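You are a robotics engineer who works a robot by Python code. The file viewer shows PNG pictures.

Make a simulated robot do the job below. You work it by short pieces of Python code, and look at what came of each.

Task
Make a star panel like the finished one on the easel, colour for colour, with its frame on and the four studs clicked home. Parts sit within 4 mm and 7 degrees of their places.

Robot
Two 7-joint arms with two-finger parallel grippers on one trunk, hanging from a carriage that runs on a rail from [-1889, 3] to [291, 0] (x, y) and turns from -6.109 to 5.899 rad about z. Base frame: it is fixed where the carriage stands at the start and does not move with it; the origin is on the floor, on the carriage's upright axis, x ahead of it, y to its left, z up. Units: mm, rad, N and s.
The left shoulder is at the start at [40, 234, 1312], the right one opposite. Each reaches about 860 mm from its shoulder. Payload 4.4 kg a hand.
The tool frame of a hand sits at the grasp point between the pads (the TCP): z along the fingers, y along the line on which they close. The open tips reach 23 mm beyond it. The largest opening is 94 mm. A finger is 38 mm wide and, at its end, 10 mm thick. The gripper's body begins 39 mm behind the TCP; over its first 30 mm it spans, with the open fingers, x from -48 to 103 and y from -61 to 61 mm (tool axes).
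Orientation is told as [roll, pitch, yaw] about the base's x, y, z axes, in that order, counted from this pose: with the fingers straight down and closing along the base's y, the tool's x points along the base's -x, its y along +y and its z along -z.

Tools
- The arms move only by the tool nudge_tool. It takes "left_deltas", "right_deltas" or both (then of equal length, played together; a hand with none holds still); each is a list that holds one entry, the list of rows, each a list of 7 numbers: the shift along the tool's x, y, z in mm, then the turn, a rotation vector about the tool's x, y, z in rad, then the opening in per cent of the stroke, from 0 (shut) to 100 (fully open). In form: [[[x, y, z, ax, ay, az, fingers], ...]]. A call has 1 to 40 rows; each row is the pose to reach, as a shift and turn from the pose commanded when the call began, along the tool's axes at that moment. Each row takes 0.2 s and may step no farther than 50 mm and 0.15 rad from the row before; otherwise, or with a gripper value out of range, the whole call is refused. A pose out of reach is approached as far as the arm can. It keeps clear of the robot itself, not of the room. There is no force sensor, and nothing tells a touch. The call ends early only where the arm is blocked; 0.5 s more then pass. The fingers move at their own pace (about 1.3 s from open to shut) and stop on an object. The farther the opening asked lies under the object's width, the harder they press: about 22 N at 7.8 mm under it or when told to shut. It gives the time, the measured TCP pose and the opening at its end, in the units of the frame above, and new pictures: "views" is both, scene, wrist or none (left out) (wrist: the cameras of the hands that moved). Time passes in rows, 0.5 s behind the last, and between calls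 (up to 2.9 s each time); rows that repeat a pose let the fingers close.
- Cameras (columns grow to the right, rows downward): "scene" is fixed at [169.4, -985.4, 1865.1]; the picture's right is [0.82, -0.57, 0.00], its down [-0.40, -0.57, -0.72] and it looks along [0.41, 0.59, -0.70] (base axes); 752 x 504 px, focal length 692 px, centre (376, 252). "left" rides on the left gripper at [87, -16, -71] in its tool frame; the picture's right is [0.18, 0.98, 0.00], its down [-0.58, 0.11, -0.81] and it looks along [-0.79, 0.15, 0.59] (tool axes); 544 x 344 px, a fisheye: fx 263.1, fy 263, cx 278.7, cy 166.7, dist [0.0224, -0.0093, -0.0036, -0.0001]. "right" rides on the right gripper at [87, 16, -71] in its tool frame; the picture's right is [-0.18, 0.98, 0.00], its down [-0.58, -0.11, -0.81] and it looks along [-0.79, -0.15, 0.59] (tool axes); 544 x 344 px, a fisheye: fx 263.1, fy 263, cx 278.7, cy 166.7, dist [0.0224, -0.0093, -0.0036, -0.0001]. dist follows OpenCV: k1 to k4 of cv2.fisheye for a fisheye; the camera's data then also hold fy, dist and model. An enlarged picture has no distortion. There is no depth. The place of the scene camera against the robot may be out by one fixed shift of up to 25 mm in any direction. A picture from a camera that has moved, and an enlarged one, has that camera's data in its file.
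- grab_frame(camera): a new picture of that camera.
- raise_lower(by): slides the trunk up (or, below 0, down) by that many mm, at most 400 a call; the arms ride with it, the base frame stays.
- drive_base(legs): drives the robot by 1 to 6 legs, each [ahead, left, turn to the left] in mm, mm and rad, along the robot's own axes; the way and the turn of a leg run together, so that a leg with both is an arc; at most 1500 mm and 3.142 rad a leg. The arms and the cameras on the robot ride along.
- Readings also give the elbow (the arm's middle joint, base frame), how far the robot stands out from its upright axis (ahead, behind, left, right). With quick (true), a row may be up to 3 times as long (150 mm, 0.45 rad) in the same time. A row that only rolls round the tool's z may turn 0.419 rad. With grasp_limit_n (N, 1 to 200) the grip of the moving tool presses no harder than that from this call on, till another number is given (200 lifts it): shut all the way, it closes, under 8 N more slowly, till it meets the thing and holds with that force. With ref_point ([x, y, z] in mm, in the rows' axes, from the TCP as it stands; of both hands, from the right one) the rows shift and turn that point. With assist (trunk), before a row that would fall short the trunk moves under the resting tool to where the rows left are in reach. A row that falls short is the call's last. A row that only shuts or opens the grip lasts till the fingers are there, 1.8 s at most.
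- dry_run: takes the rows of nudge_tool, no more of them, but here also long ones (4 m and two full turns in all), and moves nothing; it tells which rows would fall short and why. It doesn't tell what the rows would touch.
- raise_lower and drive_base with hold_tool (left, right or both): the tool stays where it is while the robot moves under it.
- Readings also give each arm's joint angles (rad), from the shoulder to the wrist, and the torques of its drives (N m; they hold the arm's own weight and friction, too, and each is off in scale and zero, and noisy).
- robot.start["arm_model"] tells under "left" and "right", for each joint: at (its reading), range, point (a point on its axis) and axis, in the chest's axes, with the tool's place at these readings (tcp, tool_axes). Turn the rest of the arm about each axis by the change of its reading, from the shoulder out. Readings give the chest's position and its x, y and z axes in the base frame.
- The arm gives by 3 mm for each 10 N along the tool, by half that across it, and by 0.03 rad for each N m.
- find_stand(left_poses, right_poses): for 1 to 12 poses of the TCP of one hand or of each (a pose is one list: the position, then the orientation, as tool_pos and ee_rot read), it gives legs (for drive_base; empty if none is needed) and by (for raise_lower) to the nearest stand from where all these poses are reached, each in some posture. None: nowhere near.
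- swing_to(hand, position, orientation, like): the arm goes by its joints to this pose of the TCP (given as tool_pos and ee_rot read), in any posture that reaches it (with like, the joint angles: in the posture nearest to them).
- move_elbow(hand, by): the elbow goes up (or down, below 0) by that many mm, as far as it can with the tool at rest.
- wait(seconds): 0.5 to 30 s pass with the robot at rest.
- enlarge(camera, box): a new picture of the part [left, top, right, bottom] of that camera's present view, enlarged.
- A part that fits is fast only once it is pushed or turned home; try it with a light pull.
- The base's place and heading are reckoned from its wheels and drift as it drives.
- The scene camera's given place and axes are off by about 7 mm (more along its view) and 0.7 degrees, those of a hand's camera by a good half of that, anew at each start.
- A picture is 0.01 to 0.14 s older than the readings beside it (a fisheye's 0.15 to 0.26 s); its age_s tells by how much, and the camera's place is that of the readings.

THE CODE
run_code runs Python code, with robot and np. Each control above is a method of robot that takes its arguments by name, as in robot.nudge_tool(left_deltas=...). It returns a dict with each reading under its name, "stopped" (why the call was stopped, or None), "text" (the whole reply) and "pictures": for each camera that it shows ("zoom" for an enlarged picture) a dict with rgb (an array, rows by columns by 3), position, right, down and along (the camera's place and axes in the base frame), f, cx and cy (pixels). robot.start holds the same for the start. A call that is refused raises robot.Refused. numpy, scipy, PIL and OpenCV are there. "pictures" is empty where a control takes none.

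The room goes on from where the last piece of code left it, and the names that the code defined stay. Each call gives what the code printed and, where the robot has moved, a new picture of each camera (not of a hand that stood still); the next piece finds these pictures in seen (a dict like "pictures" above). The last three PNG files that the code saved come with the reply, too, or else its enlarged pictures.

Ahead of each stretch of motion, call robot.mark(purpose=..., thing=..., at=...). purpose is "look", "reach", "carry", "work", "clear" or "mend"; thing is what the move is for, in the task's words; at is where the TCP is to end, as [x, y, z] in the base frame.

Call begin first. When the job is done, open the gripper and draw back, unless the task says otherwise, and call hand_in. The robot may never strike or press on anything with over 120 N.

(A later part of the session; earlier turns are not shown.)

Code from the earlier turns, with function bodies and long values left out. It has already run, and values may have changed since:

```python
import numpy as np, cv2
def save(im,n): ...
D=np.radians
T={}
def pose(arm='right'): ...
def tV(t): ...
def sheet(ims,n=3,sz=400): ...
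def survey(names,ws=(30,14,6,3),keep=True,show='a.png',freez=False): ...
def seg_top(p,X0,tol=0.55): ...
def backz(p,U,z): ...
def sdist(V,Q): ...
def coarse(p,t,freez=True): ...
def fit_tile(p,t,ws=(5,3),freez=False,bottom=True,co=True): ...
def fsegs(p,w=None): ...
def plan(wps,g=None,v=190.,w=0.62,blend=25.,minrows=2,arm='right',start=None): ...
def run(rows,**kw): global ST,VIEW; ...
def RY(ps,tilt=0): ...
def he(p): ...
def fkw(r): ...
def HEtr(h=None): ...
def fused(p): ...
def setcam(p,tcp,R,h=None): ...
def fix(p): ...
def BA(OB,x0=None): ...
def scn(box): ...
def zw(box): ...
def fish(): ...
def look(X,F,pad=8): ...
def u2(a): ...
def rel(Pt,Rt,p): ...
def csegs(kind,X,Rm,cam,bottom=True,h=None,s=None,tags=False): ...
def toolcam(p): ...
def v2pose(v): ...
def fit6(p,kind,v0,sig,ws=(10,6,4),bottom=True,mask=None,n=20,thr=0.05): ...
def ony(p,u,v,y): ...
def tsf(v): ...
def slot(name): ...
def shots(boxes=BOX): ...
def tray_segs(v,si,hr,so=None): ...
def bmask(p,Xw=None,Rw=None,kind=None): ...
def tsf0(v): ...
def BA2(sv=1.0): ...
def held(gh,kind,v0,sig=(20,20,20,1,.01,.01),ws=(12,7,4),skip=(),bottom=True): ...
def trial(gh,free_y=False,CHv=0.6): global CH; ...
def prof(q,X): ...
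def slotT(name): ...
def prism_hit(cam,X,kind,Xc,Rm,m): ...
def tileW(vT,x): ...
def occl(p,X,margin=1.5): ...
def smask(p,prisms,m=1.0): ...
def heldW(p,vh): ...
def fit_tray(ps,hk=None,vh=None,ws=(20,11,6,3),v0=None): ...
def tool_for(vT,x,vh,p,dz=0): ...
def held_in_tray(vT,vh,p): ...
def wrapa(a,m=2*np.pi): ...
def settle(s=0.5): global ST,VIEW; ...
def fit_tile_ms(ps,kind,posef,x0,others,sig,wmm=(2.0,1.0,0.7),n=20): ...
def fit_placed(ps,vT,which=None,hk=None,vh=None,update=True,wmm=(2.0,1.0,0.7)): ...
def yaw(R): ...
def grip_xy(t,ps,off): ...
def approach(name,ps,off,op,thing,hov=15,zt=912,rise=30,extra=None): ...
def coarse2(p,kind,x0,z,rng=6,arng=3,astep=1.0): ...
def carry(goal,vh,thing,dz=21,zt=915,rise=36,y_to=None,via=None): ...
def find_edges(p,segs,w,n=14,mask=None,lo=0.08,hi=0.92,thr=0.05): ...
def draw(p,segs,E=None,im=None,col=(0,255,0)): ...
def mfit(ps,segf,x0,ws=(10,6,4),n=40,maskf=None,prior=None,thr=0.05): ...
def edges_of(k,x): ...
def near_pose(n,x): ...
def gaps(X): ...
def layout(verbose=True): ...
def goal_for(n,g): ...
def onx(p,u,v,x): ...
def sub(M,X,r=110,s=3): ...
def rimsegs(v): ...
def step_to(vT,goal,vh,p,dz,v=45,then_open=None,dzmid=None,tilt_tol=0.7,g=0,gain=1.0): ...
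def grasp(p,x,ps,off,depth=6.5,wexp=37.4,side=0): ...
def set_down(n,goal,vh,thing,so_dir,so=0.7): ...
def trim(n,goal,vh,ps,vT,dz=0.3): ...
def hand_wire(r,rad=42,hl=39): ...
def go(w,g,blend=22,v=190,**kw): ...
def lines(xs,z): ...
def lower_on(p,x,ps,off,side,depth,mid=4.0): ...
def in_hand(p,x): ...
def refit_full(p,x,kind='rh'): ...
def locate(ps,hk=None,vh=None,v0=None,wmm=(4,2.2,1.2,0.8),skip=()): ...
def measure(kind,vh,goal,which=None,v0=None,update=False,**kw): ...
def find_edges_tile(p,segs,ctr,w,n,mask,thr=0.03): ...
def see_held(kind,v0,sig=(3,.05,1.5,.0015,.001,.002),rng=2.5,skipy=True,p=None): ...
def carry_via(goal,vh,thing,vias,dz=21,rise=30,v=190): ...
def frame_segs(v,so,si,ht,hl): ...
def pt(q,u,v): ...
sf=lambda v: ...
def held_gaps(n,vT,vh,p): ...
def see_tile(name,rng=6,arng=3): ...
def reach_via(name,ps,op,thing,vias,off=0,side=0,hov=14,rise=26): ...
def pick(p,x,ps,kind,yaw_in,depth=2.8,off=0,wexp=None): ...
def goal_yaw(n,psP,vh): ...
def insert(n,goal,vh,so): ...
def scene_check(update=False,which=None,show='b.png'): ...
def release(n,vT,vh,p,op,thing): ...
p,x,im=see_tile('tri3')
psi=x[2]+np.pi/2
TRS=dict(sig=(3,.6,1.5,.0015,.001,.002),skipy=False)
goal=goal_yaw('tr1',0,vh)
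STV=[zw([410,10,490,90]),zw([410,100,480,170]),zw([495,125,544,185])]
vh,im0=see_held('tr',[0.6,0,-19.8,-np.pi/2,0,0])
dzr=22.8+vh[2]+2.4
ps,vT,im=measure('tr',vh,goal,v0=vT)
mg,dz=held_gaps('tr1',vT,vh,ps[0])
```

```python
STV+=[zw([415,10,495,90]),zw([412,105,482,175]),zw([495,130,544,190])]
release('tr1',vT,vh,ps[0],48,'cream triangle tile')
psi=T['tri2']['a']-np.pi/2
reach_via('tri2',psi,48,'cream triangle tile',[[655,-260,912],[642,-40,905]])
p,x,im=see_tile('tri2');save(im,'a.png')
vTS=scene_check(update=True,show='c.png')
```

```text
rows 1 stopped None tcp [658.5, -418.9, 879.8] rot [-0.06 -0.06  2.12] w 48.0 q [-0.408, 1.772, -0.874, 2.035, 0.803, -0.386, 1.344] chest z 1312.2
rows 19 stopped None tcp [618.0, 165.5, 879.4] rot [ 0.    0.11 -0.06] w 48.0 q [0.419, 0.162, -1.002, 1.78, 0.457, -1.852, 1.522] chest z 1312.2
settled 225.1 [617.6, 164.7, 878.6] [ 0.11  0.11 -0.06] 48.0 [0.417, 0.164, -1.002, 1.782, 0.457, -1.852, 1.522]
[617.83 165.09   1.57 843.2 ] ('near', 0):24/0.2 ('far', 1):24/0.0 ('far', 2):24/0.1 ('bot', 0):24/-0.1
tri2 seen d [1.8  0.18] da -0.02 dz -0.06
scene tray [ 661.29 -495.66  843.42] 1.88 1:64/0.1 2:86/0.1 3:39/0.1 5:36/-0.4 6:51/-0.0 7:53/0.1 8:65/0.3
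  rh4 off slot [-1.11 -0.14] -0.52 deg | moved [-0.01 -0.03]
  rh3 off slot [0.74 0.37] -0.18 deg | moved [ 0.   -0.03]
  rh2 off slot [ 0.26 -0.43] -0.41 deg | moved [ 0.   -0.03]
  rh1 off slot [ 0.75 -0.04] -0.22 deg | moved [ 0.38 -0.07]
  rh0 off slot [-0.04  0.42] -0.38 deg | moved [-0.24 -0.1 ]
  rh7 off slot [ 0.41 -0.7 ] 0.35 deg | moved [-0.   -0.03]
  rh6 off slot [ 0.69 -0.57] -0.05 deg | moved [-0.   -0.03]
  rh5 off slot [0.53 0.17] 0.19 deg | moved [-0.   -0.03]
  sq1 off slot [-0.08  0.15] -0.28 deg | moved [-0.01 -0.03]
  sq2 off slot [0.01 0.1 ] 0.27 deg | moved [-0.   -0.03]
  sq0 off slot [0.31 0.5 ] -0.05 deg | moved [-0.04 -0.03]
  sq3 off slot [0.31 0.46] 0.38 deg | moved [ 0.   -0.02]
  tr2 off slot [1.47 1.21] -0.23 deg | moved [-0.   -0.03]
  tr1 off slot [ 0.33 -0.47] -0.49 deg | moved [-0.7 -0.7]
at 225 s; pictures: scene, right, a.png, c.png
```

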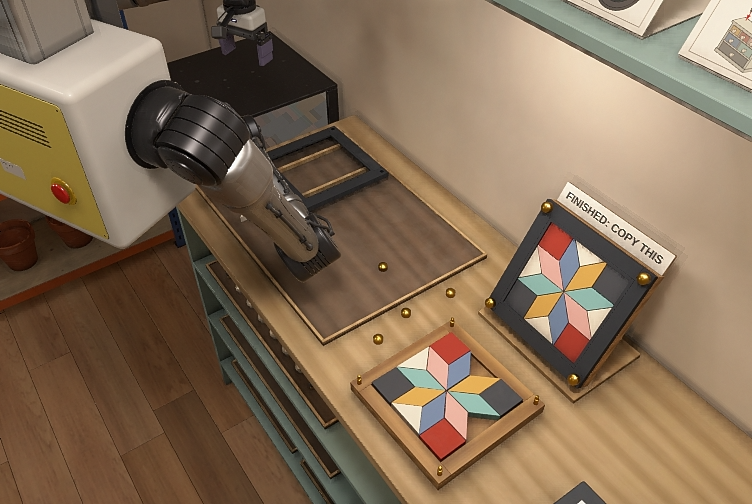

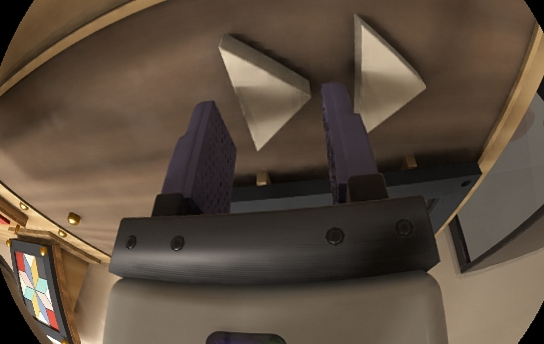

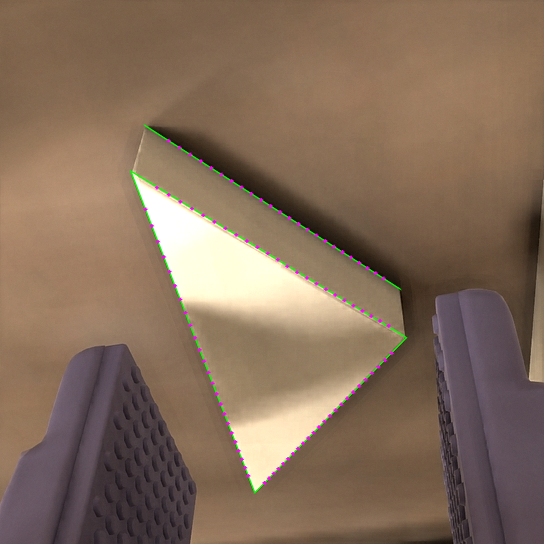

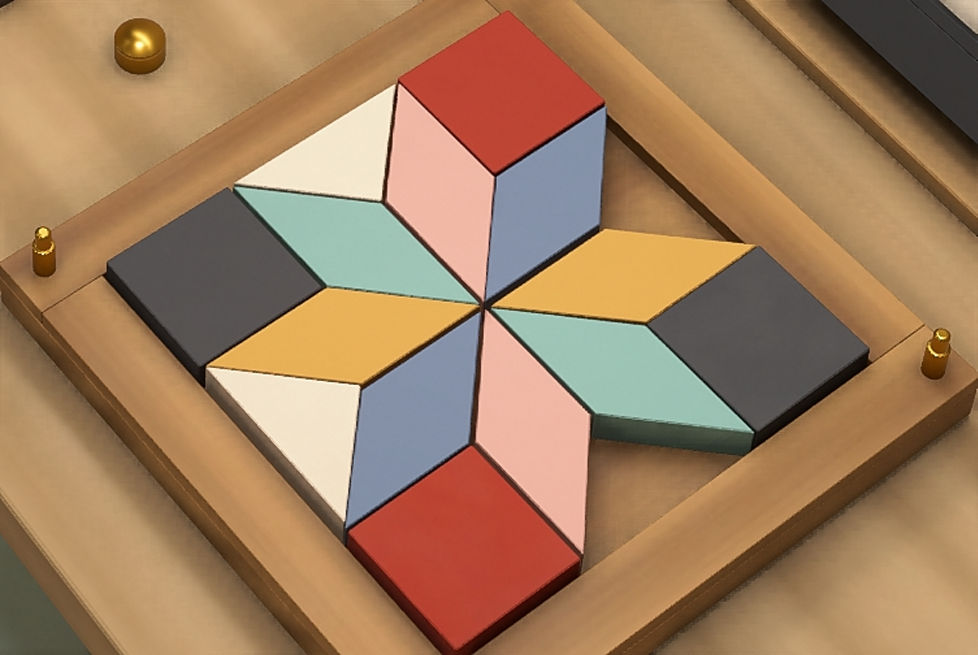

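```python
psi=x[2]-np.pi/2
vh,im=pick(p,x,psi,'tr',np.pi/2,depth=2.5);save(im,'a.png')
goal=goal_yaw('tr0',D(90),vh);print(goal[:2],np.degrees(goal[2]))
carry_via(goal+np.r_[0.6,0.8,0],vh,'cream triangle tile',[[650,-30,912],[700,-300,918]],dz=22)
vh,im0=see_held('tr',vh);save(im0,'a.png')
ps,vT,im=measure('tr',vh,goal);held_gaps('tr0',vT,vh,ps[0]);save(im,'b.png')
```

```text
rows 4 stopped None tcp [618.3, 166.4, 863.2] rot [ 0.17  0.06 -0.34] w 37.3 q [0.407, 0.161, -1.011, 1.738, 0.44, -1.808, 1.513] chest z 1312.2
held [  0.05  -0.01 -19.53] [90.   -0.    0.02] near0:23/0.09 far1:24/-0.05 far2:24/0.12 bot0:24/0.01
depth 3.3
min gap of free slots 0.96 {'tr0': 1.1, 'tr3': 0.96}
tr0 aim off slot [0.11 0.08] -0.0
[76.42  0.08] 179.99632855063487
rows 21 stopped None tcp [739.4, -491.2, 896.8] rot [ 0.   -0.11 92.02] w 37.3 q [-0.077, 1.749, -1.045, 1.73, 1.655, -0.442, -1.157] chest z 1313.2
settled 232.1 [739.3, -490.9, 896.9] [ 0.   -0.06 92.02] 37.3 [-0.077, 1.749, -1.045, 1.73, 1.651, -0.442, -1.154]
held [  0.28  -0.01 -19.9 ] [90.    0.    0.03] near0:21/0.11 far1:24/0.04 far2:23/0.00 bot0:24/-0.04
loc [ 659.91 -494.35  846.13] 1.96 rim:70/0.05 sq3:44/0.11 rh0:41/0.11 rh7:58/0.05 rh4:50/0.04 rh3:84/0.03 rh2:96/0.06 rh1:54/0.05 rh6:45/0.04 rh5:37/0.05 sq1:89/0.04 sq2:13/0.03 tr2:33/0.06 tr1:41/0.03 sq0:16/0.03
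held err [3.52 0.23] 0.07 deg height 23.08 tilt [-0.06  0.01]
gaps {'rh0': [3.4, 3.8], 'rh7': [4.1, 3.8], 'rim[ 1. -0.]': [-2.5, -2.4]}
at 232 s; pictures: scene, right, a.png, b.png
```

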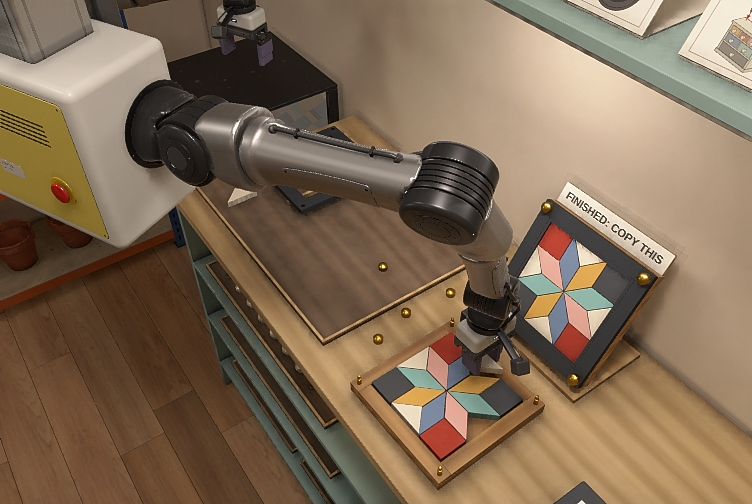

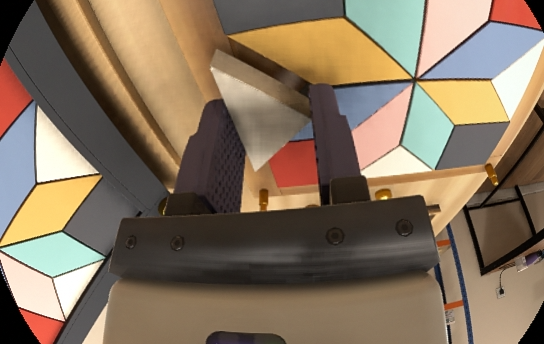

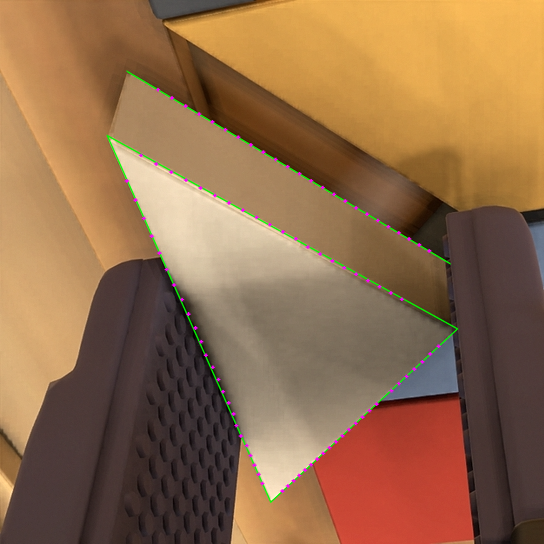

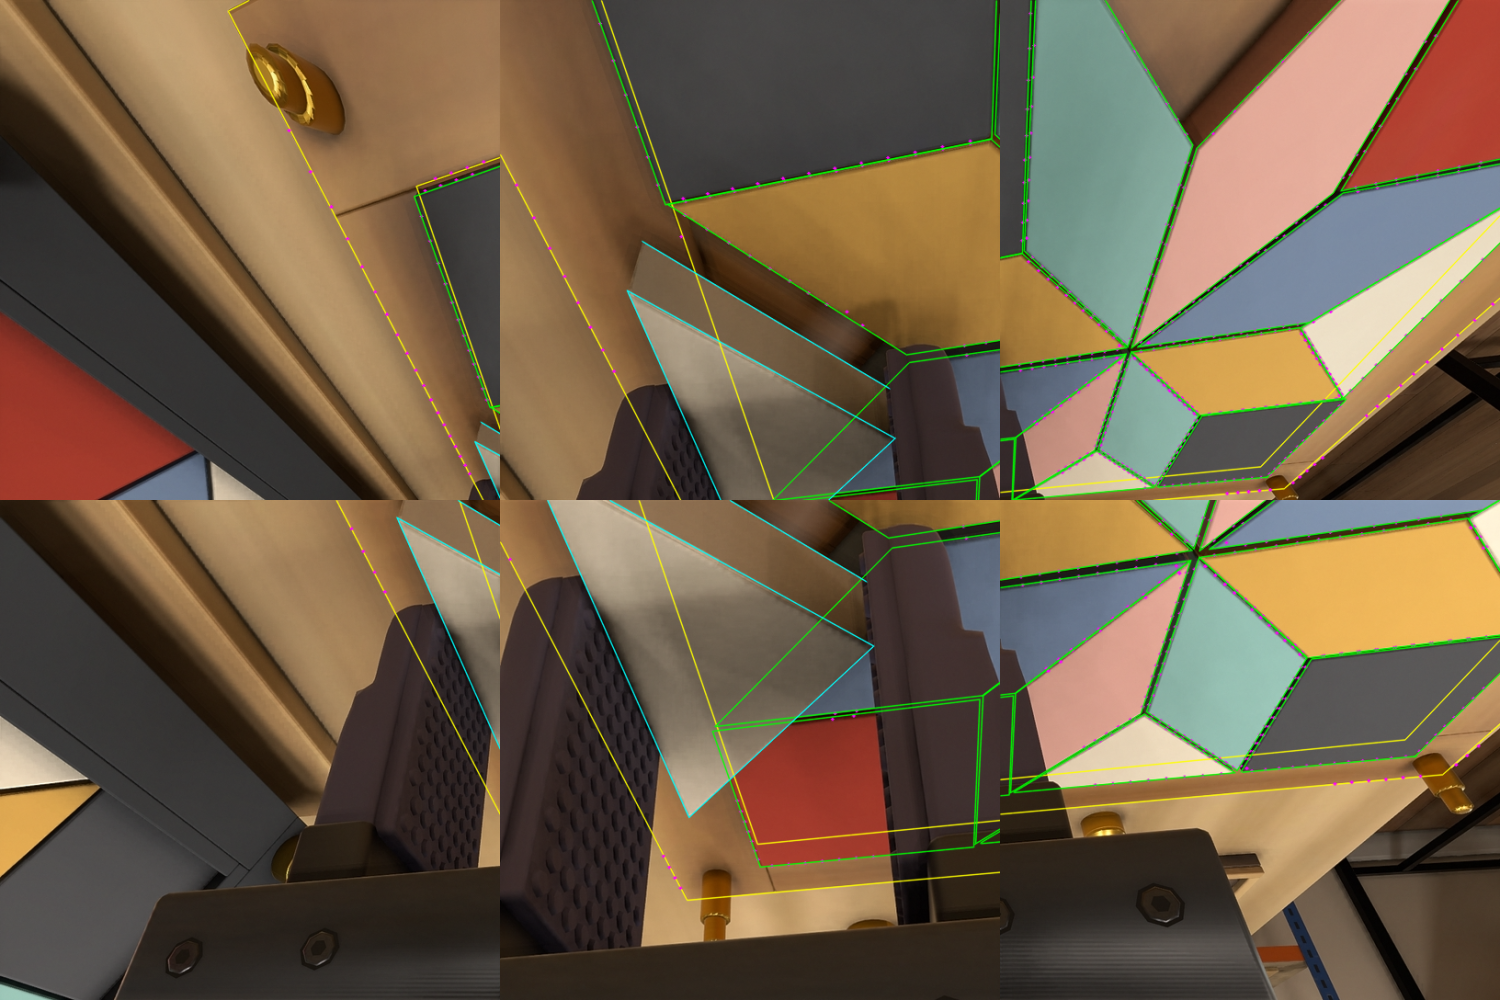

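```python
PINV=[(zw([40,0,180,90]),vT.copy()),(zw([235,175,295,225]),vT.copy()),(zw([465,145,520,200]),vT.copy())]
step_to(vT,goal+np.r_[0.4,0,0],vh,ps[0],11.0,v=35,dzmid=17.5);settle()
ps,vT,im=measure('tr',vh,goal,v0=vT);mg,dz=held_gaps('tr0',vT,vh,ps[0]);save(im,'b.png')
if dz<13:
    dzr=22.8+vh[2]+2.3
    step_to(vT,goal+np.r_[-0.1,0,0],vh,ps[0],dzr,v=22,dzmid=dz-0.7);settle()
    ps,vT,im=measure('tr',vh,goal,v0=vT);mg,dz=held_gaps('tr0',vT,vh,ps[0]);save(im,'b.png');print(dzr)
```

```text
rows 4 stopped None tcp [736.6, -490.6, 885.2] rot [ 0.   -0.11 92.02] w 37.3 q [-0.084, 1.721, -1.047, 1.712, 1.623, -0.435, -1.14] chest z 1313.2
settled 233.7 [736.6, -490.7, 885.3] [ 0.   -0.11 92.02] 37.3 [-0.084, 1.721, -1.047, 1.712, 1.623, -0.435, -1.138]
loc [ 660.44 -493.97  845.65] 1.97 rim:60/0.02 rh7:62/0.11 sq3:50/0.11 rh0:41/0.12 rh4:51/0.05 rh3:79/0.03 rh2:84/0.06 rh1:50/0.05 rh6:51/0.05 rh5:41/0.06 sq1:63/0.08 sq2:11/0.03 tr2:28/0.04 tr1:24/0.03 sq0:13/0.05
held err [0.2  0.17] 0.08 deg height 11.06 tilt [-0.06  0.02]
gaps {'rh0': [1.1, 1.5], 'rh7': [1.7, 1.4], 'rim[ 1. -0.]': [0.9, 1.0]}
rows 4 stopped None tcp [735.5, -491.9, 877.8] rot [ 0.   -0.11 92.02] w 37.1 q [-0.086, 1.705, -1.047, 1.698, 1.616, -0.433, -1.14] chest z 1313.2
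settled 235.2 [735.5, -492.0, 877.9] [ 0.   -0.11 92.02] 37.1 [-0.086, 1.705, -1.047, 1.698, 1.616, -0.433, -1.14]
loc [ 660.25 -494.8   845.31] 2.01 rim:58/0.02 rh7:53/0.11 sq3:48/0.08 rh4:50/0.06 rh3:78/0.03 rh2:71/0.07 rh1:46/0.05 rh0:40/0.12 rh6:54/0.06 rh5:46/0.04 sq1:53/0.08 sq2:10/0.03 tr2:26/0.04 tr1:13/0.04 sq0:14/0.09
held err [-0.38 -0.71] 0.08 deg height 5.04 tilt [-0.11  0.01]
gaps {'rh0': [1.3, 1.7], 'rh7': [0.6, 0.4], 'rim[ 1. -0.]': [1.4, 1.5]}
5.19528491664397
at 235 s; pictures: scene, right, b.png
```

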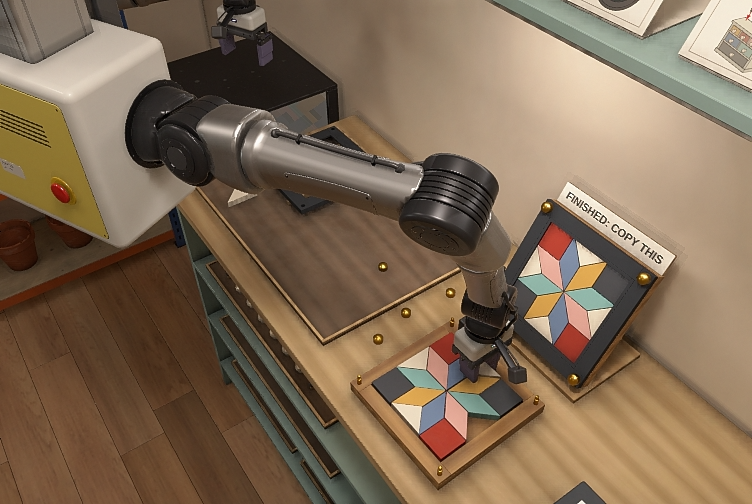

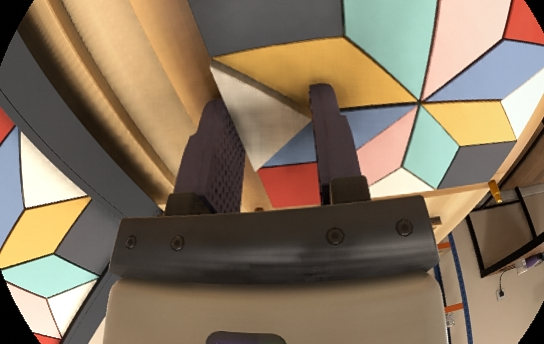

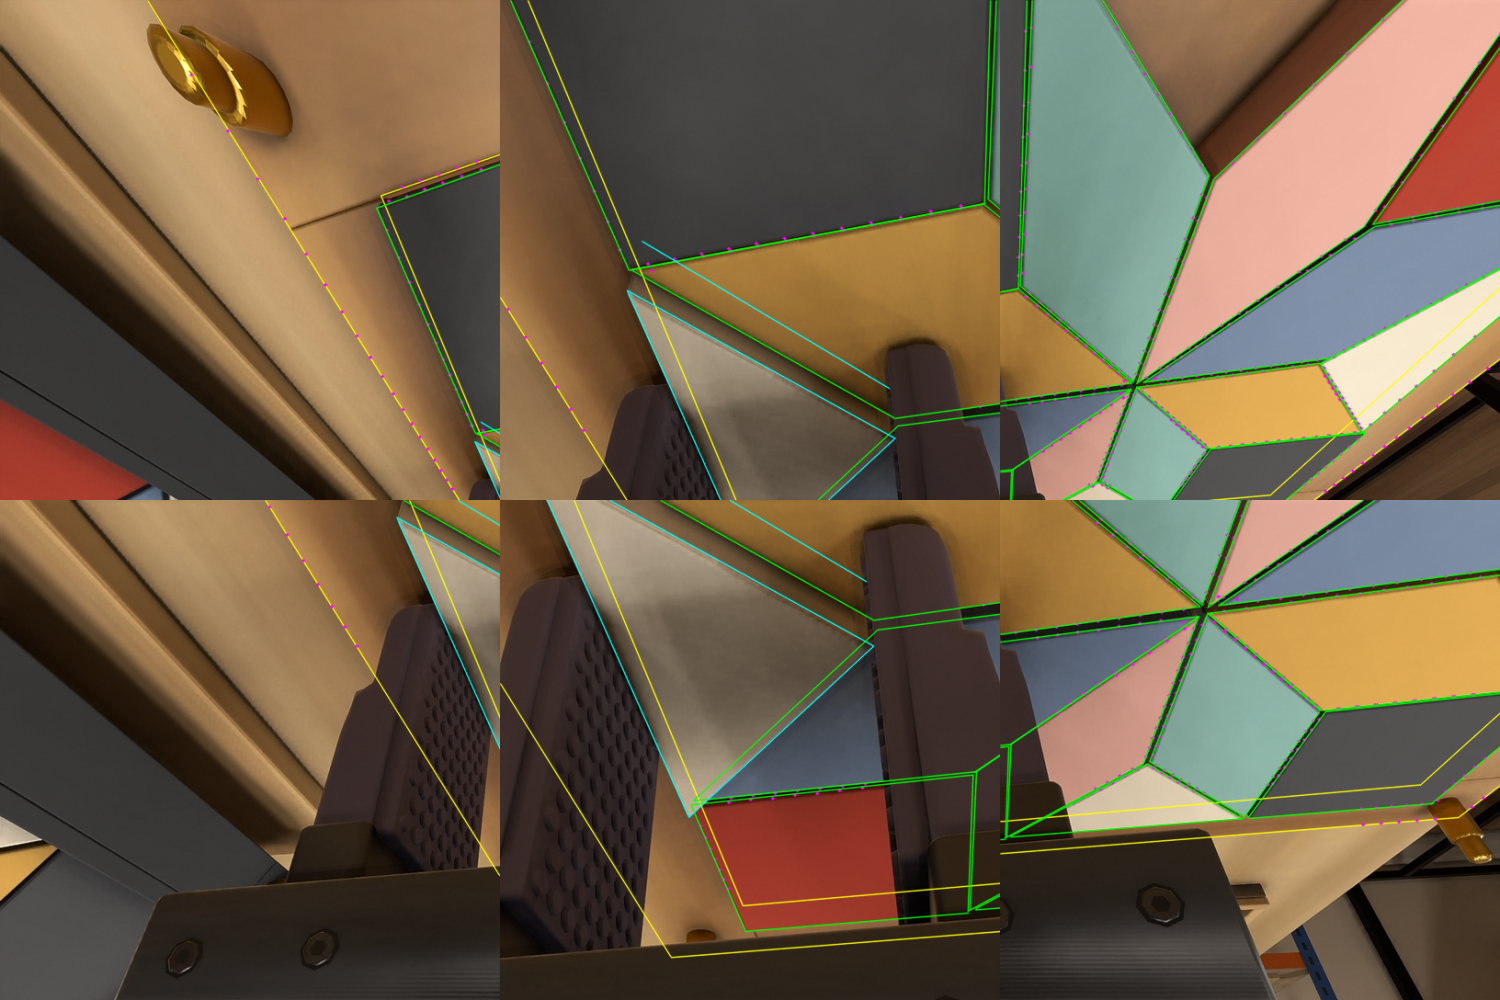

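```python
PINV+=[(zw([40,0,130,60]),vT.copy()),(zw([470,160,520,215]),vT.copy())]
release('tr0',vT,vh,ps[0],48,'cream triangle tile')
psi=T['tri1']['a']-np.pi/2
reach_via('tri1',psi,48,'cream triangle tile',[[700,-300,915],[650,0,905]])
p,x,im=see_tile('tri1');save(im,'a.png')
vTS=scene_check(update=True,show='c.png')
```

```text
rows 1 stopped None tcp [735.5, -492.0, 877.9] rot [ 0.   -0.06 92.02] w 48.4 q [-0.086, 1.705, -1.047, 1.698, 1.616, -0.433, -1.14] chest z 1313.2
rows 23 stopped None tcp [613.9, 228.3, 878.3] rot [-0.06 -0.11 -0.23] w 48.4 q [0.457, -0.012, -0.983, 1.578, 0.382, -1.834, 1.484] chest z 1311.6
settled 241.6 [613.9, 228.1, 878.3] [ 0.06 -0.11 -0.23] 48.4 [0.457, -0.01, -0.983, 1.58, 0.382, -1.833, 1.482]
[616.71 229.29   1.57 843.24] ('near', 0):24/0.2 ('far', 1):24/0.0 ('far', 2):24/0.1 ('bot', 0):24/-0.1
tri1 seen d [0.28 0.28] da 0.17 dz -0.01
scene tray [ 661.28 -495.66  843.42] 1.88 1:66/0.2 2:86/0.1 6:51/-0.0 7:53/0.2 8:65/0.3
  rh4 off slot [-1.11 -0.13] -0.52 deg | moved [0.01 0.  ]
  rh3 off slot [0.75 0.38] -0.18 deg | moved [0.01 0.  ]
  rh2 off slot [ 0.27 -0.42] -0.41 deg | moved [0.01 0.01]
  rh1 off slot [ 0.76 -0.04] -0.22 deg | moved [ 0.01 -0.  ]
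  rh0 off slot [0.03 0.42] -0.38 deg | moved [ 0.07 -0.  ]
  rh7 off slot [ 0.4  -0.76] 0.25 deg | moved [-0.01 -0.06]
  rh6 off slot [ 0.7  -0.58] -0.05 deg | moved [ 0.01 -0.  ]
  rh5 off slot [0.53 0.17] 0.19 deg | moved [0.01 0.  ]
  sq1 off slot [-0.06  0.15] -0.29 deg | moved [0.02 0.  ]
  sq2 off slot [0.01 0.1 ] 0.27 deg | moved [0.01 0.  ]
  sq0 off slot [0.32 0.5 ] -0.06 deg | moved [ 0.01 -0.  ]
  sq3 off slot [0.31 0.38] 0.32 deg | moved [-0.   -0.08]
  tr2 off slot [1.49 1.21] -0.24 deg | moved [0.01 0.  ]
  tr1 off slot [ 0.34 -0.47] -0.50 deg | moved [ 0.01 -0.  ]
  tr0 off slot [ 0.06 -0.34] -0.56 deg | moved [0.34 0.29]
at 242 s; pictures: scene, right, a.png, c.png
```

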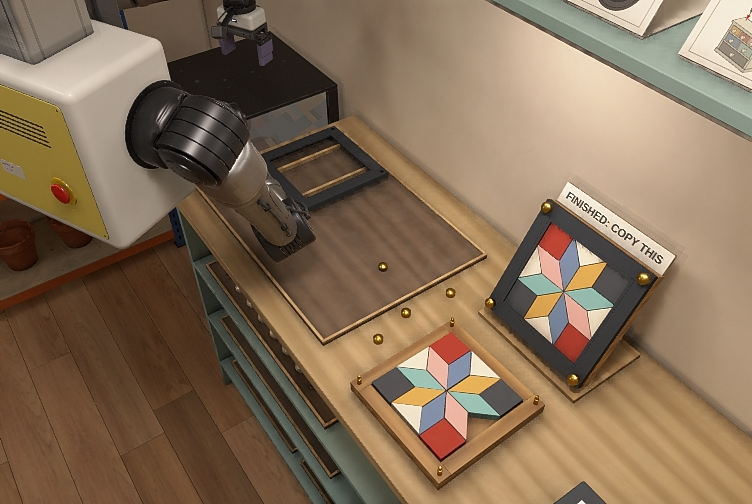

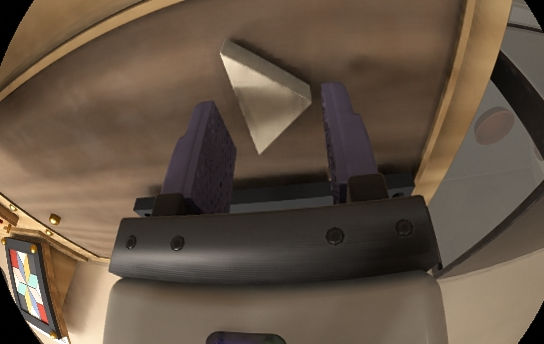

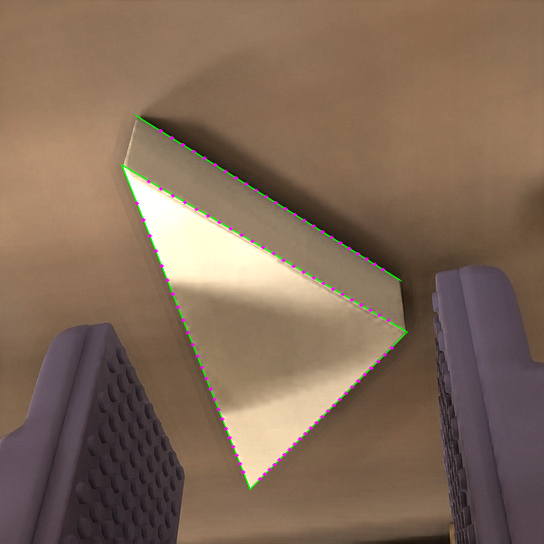

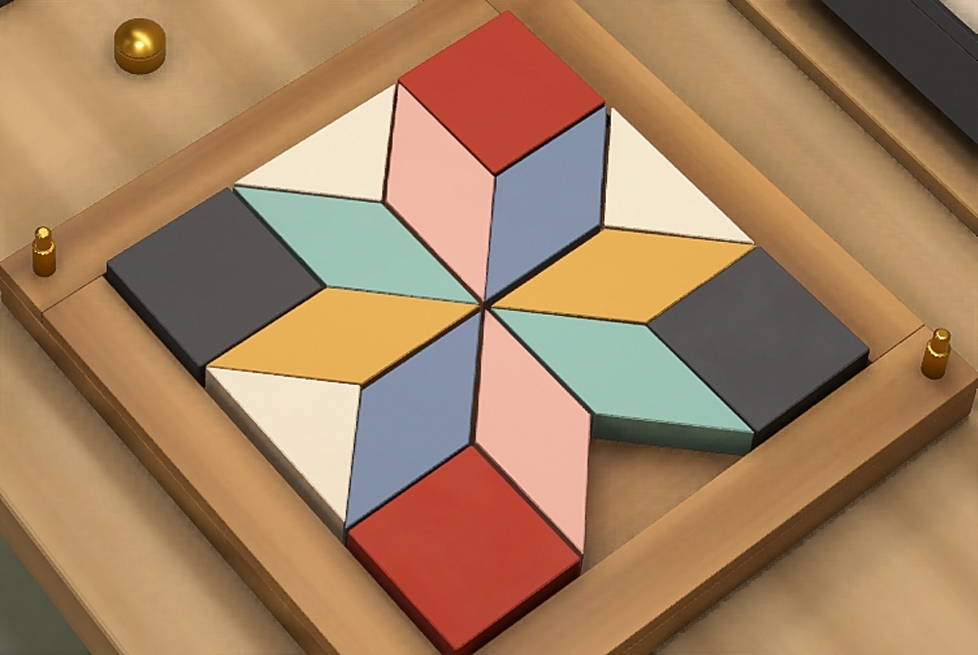

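```python
psi=x[2]-np.pi/2
vh,im=pick(p,x,psi,'tr',np.pi/2,depth=2.5);save(im,'a.png')
FRV=[zw([120,160,280,230]),zw([300,150,440,220])]
goal=goal_yaw('tr3',0,vh);print(goal[:2],np.degrees(goal[2]))
carry_via(goal+np.r_[0,-0.6,0],vh,'cream triangle tile',[[648,0,912],[662,-330,918]],dz=22)
vh,im0=see_held('tr',vh);save(im0,'a.png')
ps,vT,im=measure('tr',vh,goal);held_gaps('tr3',vT,vh,ps[0]);save(im,'b.png')
```

```text
rows 4 stopped None tcp [618.9, 230.3, 863.8] rot [-0.11 -0.11  0.46] w 37.1 q [0.456, -0.012, -0.988, 1.531, 0.377, -1.789, 1.459] chest z 1311.6
held [ -0.68  -0.   -20.33] [90.01  0.    0.02] near0:24/0.09 far1:24/0.01 far2:24/0.06 bot0:24/-0.02
depth 2.5
min gap of free slots 0.96 {'tr3': 0.96}
tr3 aim off slot [ 0.27 -0.24] 0.03
[  0.27 -76.55] 90.02904245761442
rows 25 stopped None tcp [660.6, -570.9, 895.9] rot [-0.29  0.17  1.43] w 37.1 q [-0.77, 1.915, -0.92, 1.689, 0.848, 0.187, 1.356] chest z 1311.8
settled 249.7 [660.6, -571.0, 895.9] [-0.29  0.17  1.43] 37.1 [-0.77, 1.915, -0.92, 1.691, 0.848, 0.187, 1.356]
held [ -0.43  -0.   -20.81] [90.01  0.    0.03] near0:24/0.01 far1:24/0.07 far2:24/-0.00 bot0:24/-0.02
loc [ 660.42 -494.01  844.84] 2.00 rim:66/0.03 sq2:49/0.05 rh4:51/0.05 rh6:38/0.04 rh5:62/0.04 rh3:42/0.03 rh2:56/0.02 rh1:85/0.02 rh0:96/0.04 rh7:50/0.08 sq1:14/0.02 sq0:87/0.03 tr2:15/0.04 tr1:34/0.03 tr0:39/0.03 sq3:18/0.10
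held err [-3.62 -1.17] -0.59 deg height 21.77 tilt [0.12 0.22]
gaps {'rh5': [-0.4, -1.1], 'rh6': [4.9, 4.4], 'rim[-0. -1.]': [0.2, -0.6]}
at 250 s; pictures: scene, right, a.png, b.png
```

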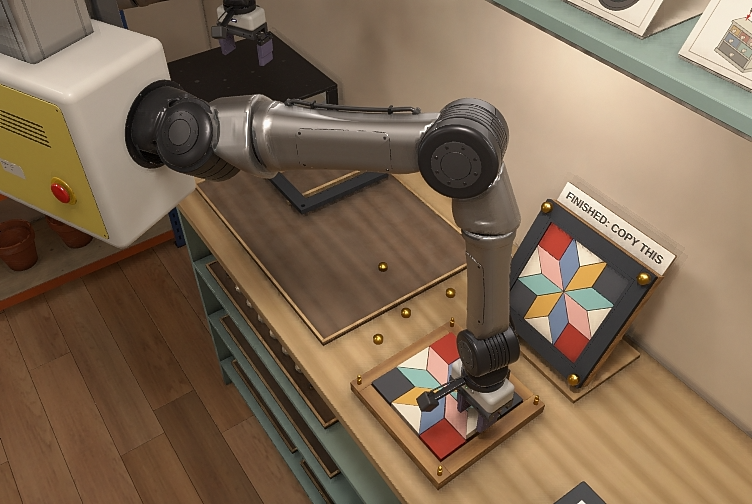

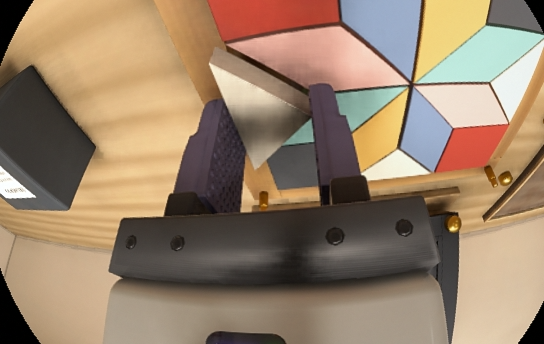

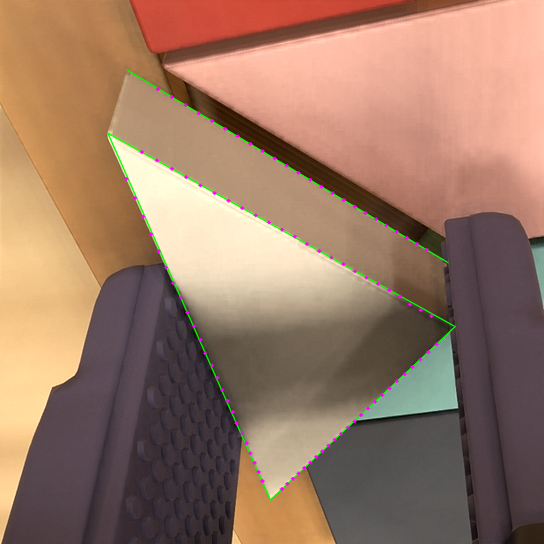

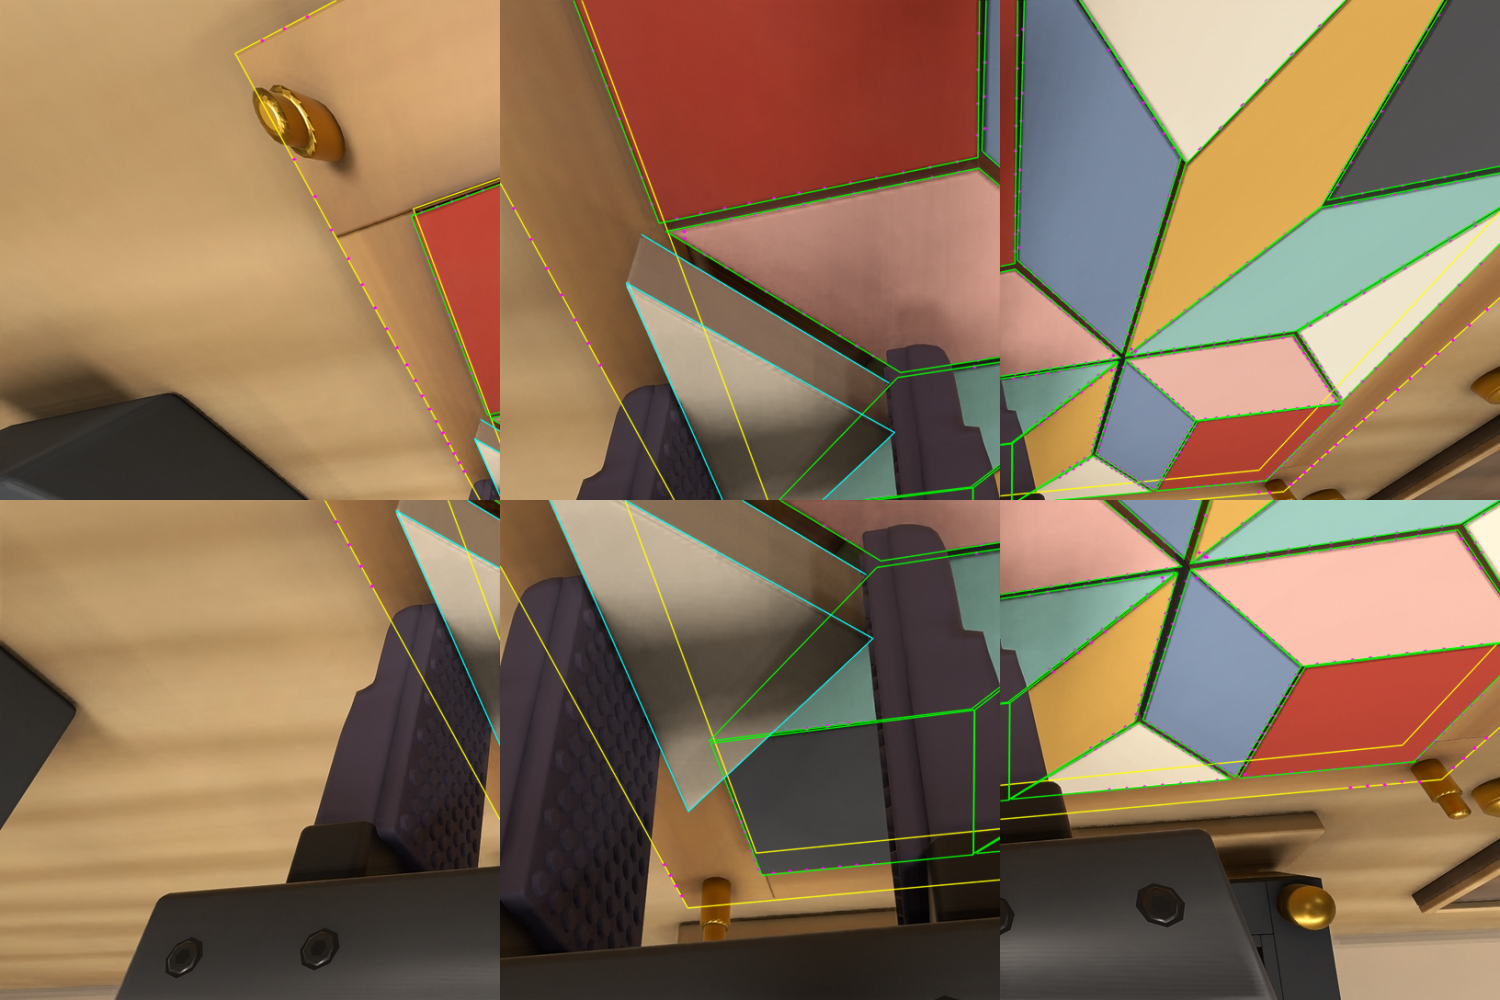

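```python
PINV+=[(zw([70,5,160,75]),vT.copy()),(zw([235,175,295,225]),vT.copy()),(zw([465,145,525,200]),vT.copy())]
MODV=zw([425,200,485,255])
step_to(vT,goal+np.r_[0,-0.8,0],vh,ps[0],11.0,v=35,dzmid=18);settle()
ps,vT,im=measure('tr',vh,goal,v0=vT);mg,dz=held_gaps('tr3',vT,vh,ps[0]);save(im,'b.png')
if dz<13:
    dzr=22.8+vh[2]+2.3
    step_to(vT,goal+np.r_[0,0.2,0],vh,ps[0],dzr,v=22,dzmid=dz-0.7);settle()
    ps,vT,im=measure('tr',vh,goal,v0=vT);mg,dz=held_gaps('tr3',vT,vh,ps[0]);save(im,'b.png');print(dzr)
```

```text
rows 4 stopped None tcp [665.4, -570.3, 883.6] rot [-0.34  0.11  2.35] w 37.1 q [-0.834, 1.894, -0.85, 1.662, 0.819, 0.18, 1.374] chest z 1311.8
settled 251.3 [665.2, -570.0, 883.3] [-0.34  0.11  2.35] 37.1 [-0.833, 1.894, -0.85, 1.662, 0.819, 0.18, 1.374]
loc [ 660.63 -493.99  844.39] 1.98 rim:55/0.05 sq2:45/0.04 rh6:41/0.03 rh5:53/0.02 rh4:49/0.06 rh3:40/0.04 rh2:53/0.02 rh1:80/0.03 rh0:82/0.05 rh7:50/0.08 sq1:11/0.04 sq0:61/0.05 tr2:13/0.02 tr1:26/0.02 tr0:22/0.04 sq3:15/0.06
held err [-0.14 -0.5 ] 0.40 deg height 10.23 tilt [0.12 0.29]
gaps {'rh5': [1.3, 1.6], 'rh6': [1.2, 1.7], 'rim[-0. -1.]': [0.2, 0.8]}
rows 4 stopped None tcp [664.3, -570.8, 879.3] rot [-0.29  0.11  1.72] w 37.1 q [-0.864, 1.881, -0.815, 1.648, 0.812, 0.175, 1.389] chest z 1311.8
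settled 252.8 [664.3, -570.8, 879.4] [-0.29  0.11  1.72] 37.1 [-0.864, 1.881, -0.817, 1.648, 0.812, 0.175, 1.388]
loc [ 660.2  -493.89  846.46] 1.93 rim:50/0.03 sq2:47/0.07 rh5:49/0.03 rh4:51/0.05 rh3:40/0.04 rh2:50/0.04 rh1:78/0.03 rh0:72/0.07 rh7:47/0.07 rh6:39/0.04 sq1:8/0.04 sq0:52/0.04 tr2:13/0.05 tr1:24/0.05 tr0:13/0.04 sq3:14/0.15
held err [-0.12 -0.41] -0.09 deg height 3.92 tilt [0.08 0.16]
gaps {'rh5': [1.4, 1.2], 'rh6': [1.5, 1.5], 'rim[-0. -1.]': [0.6, 0.5]}
4.290913413291924
at 253 s; pictures: scene, right, b.png
```

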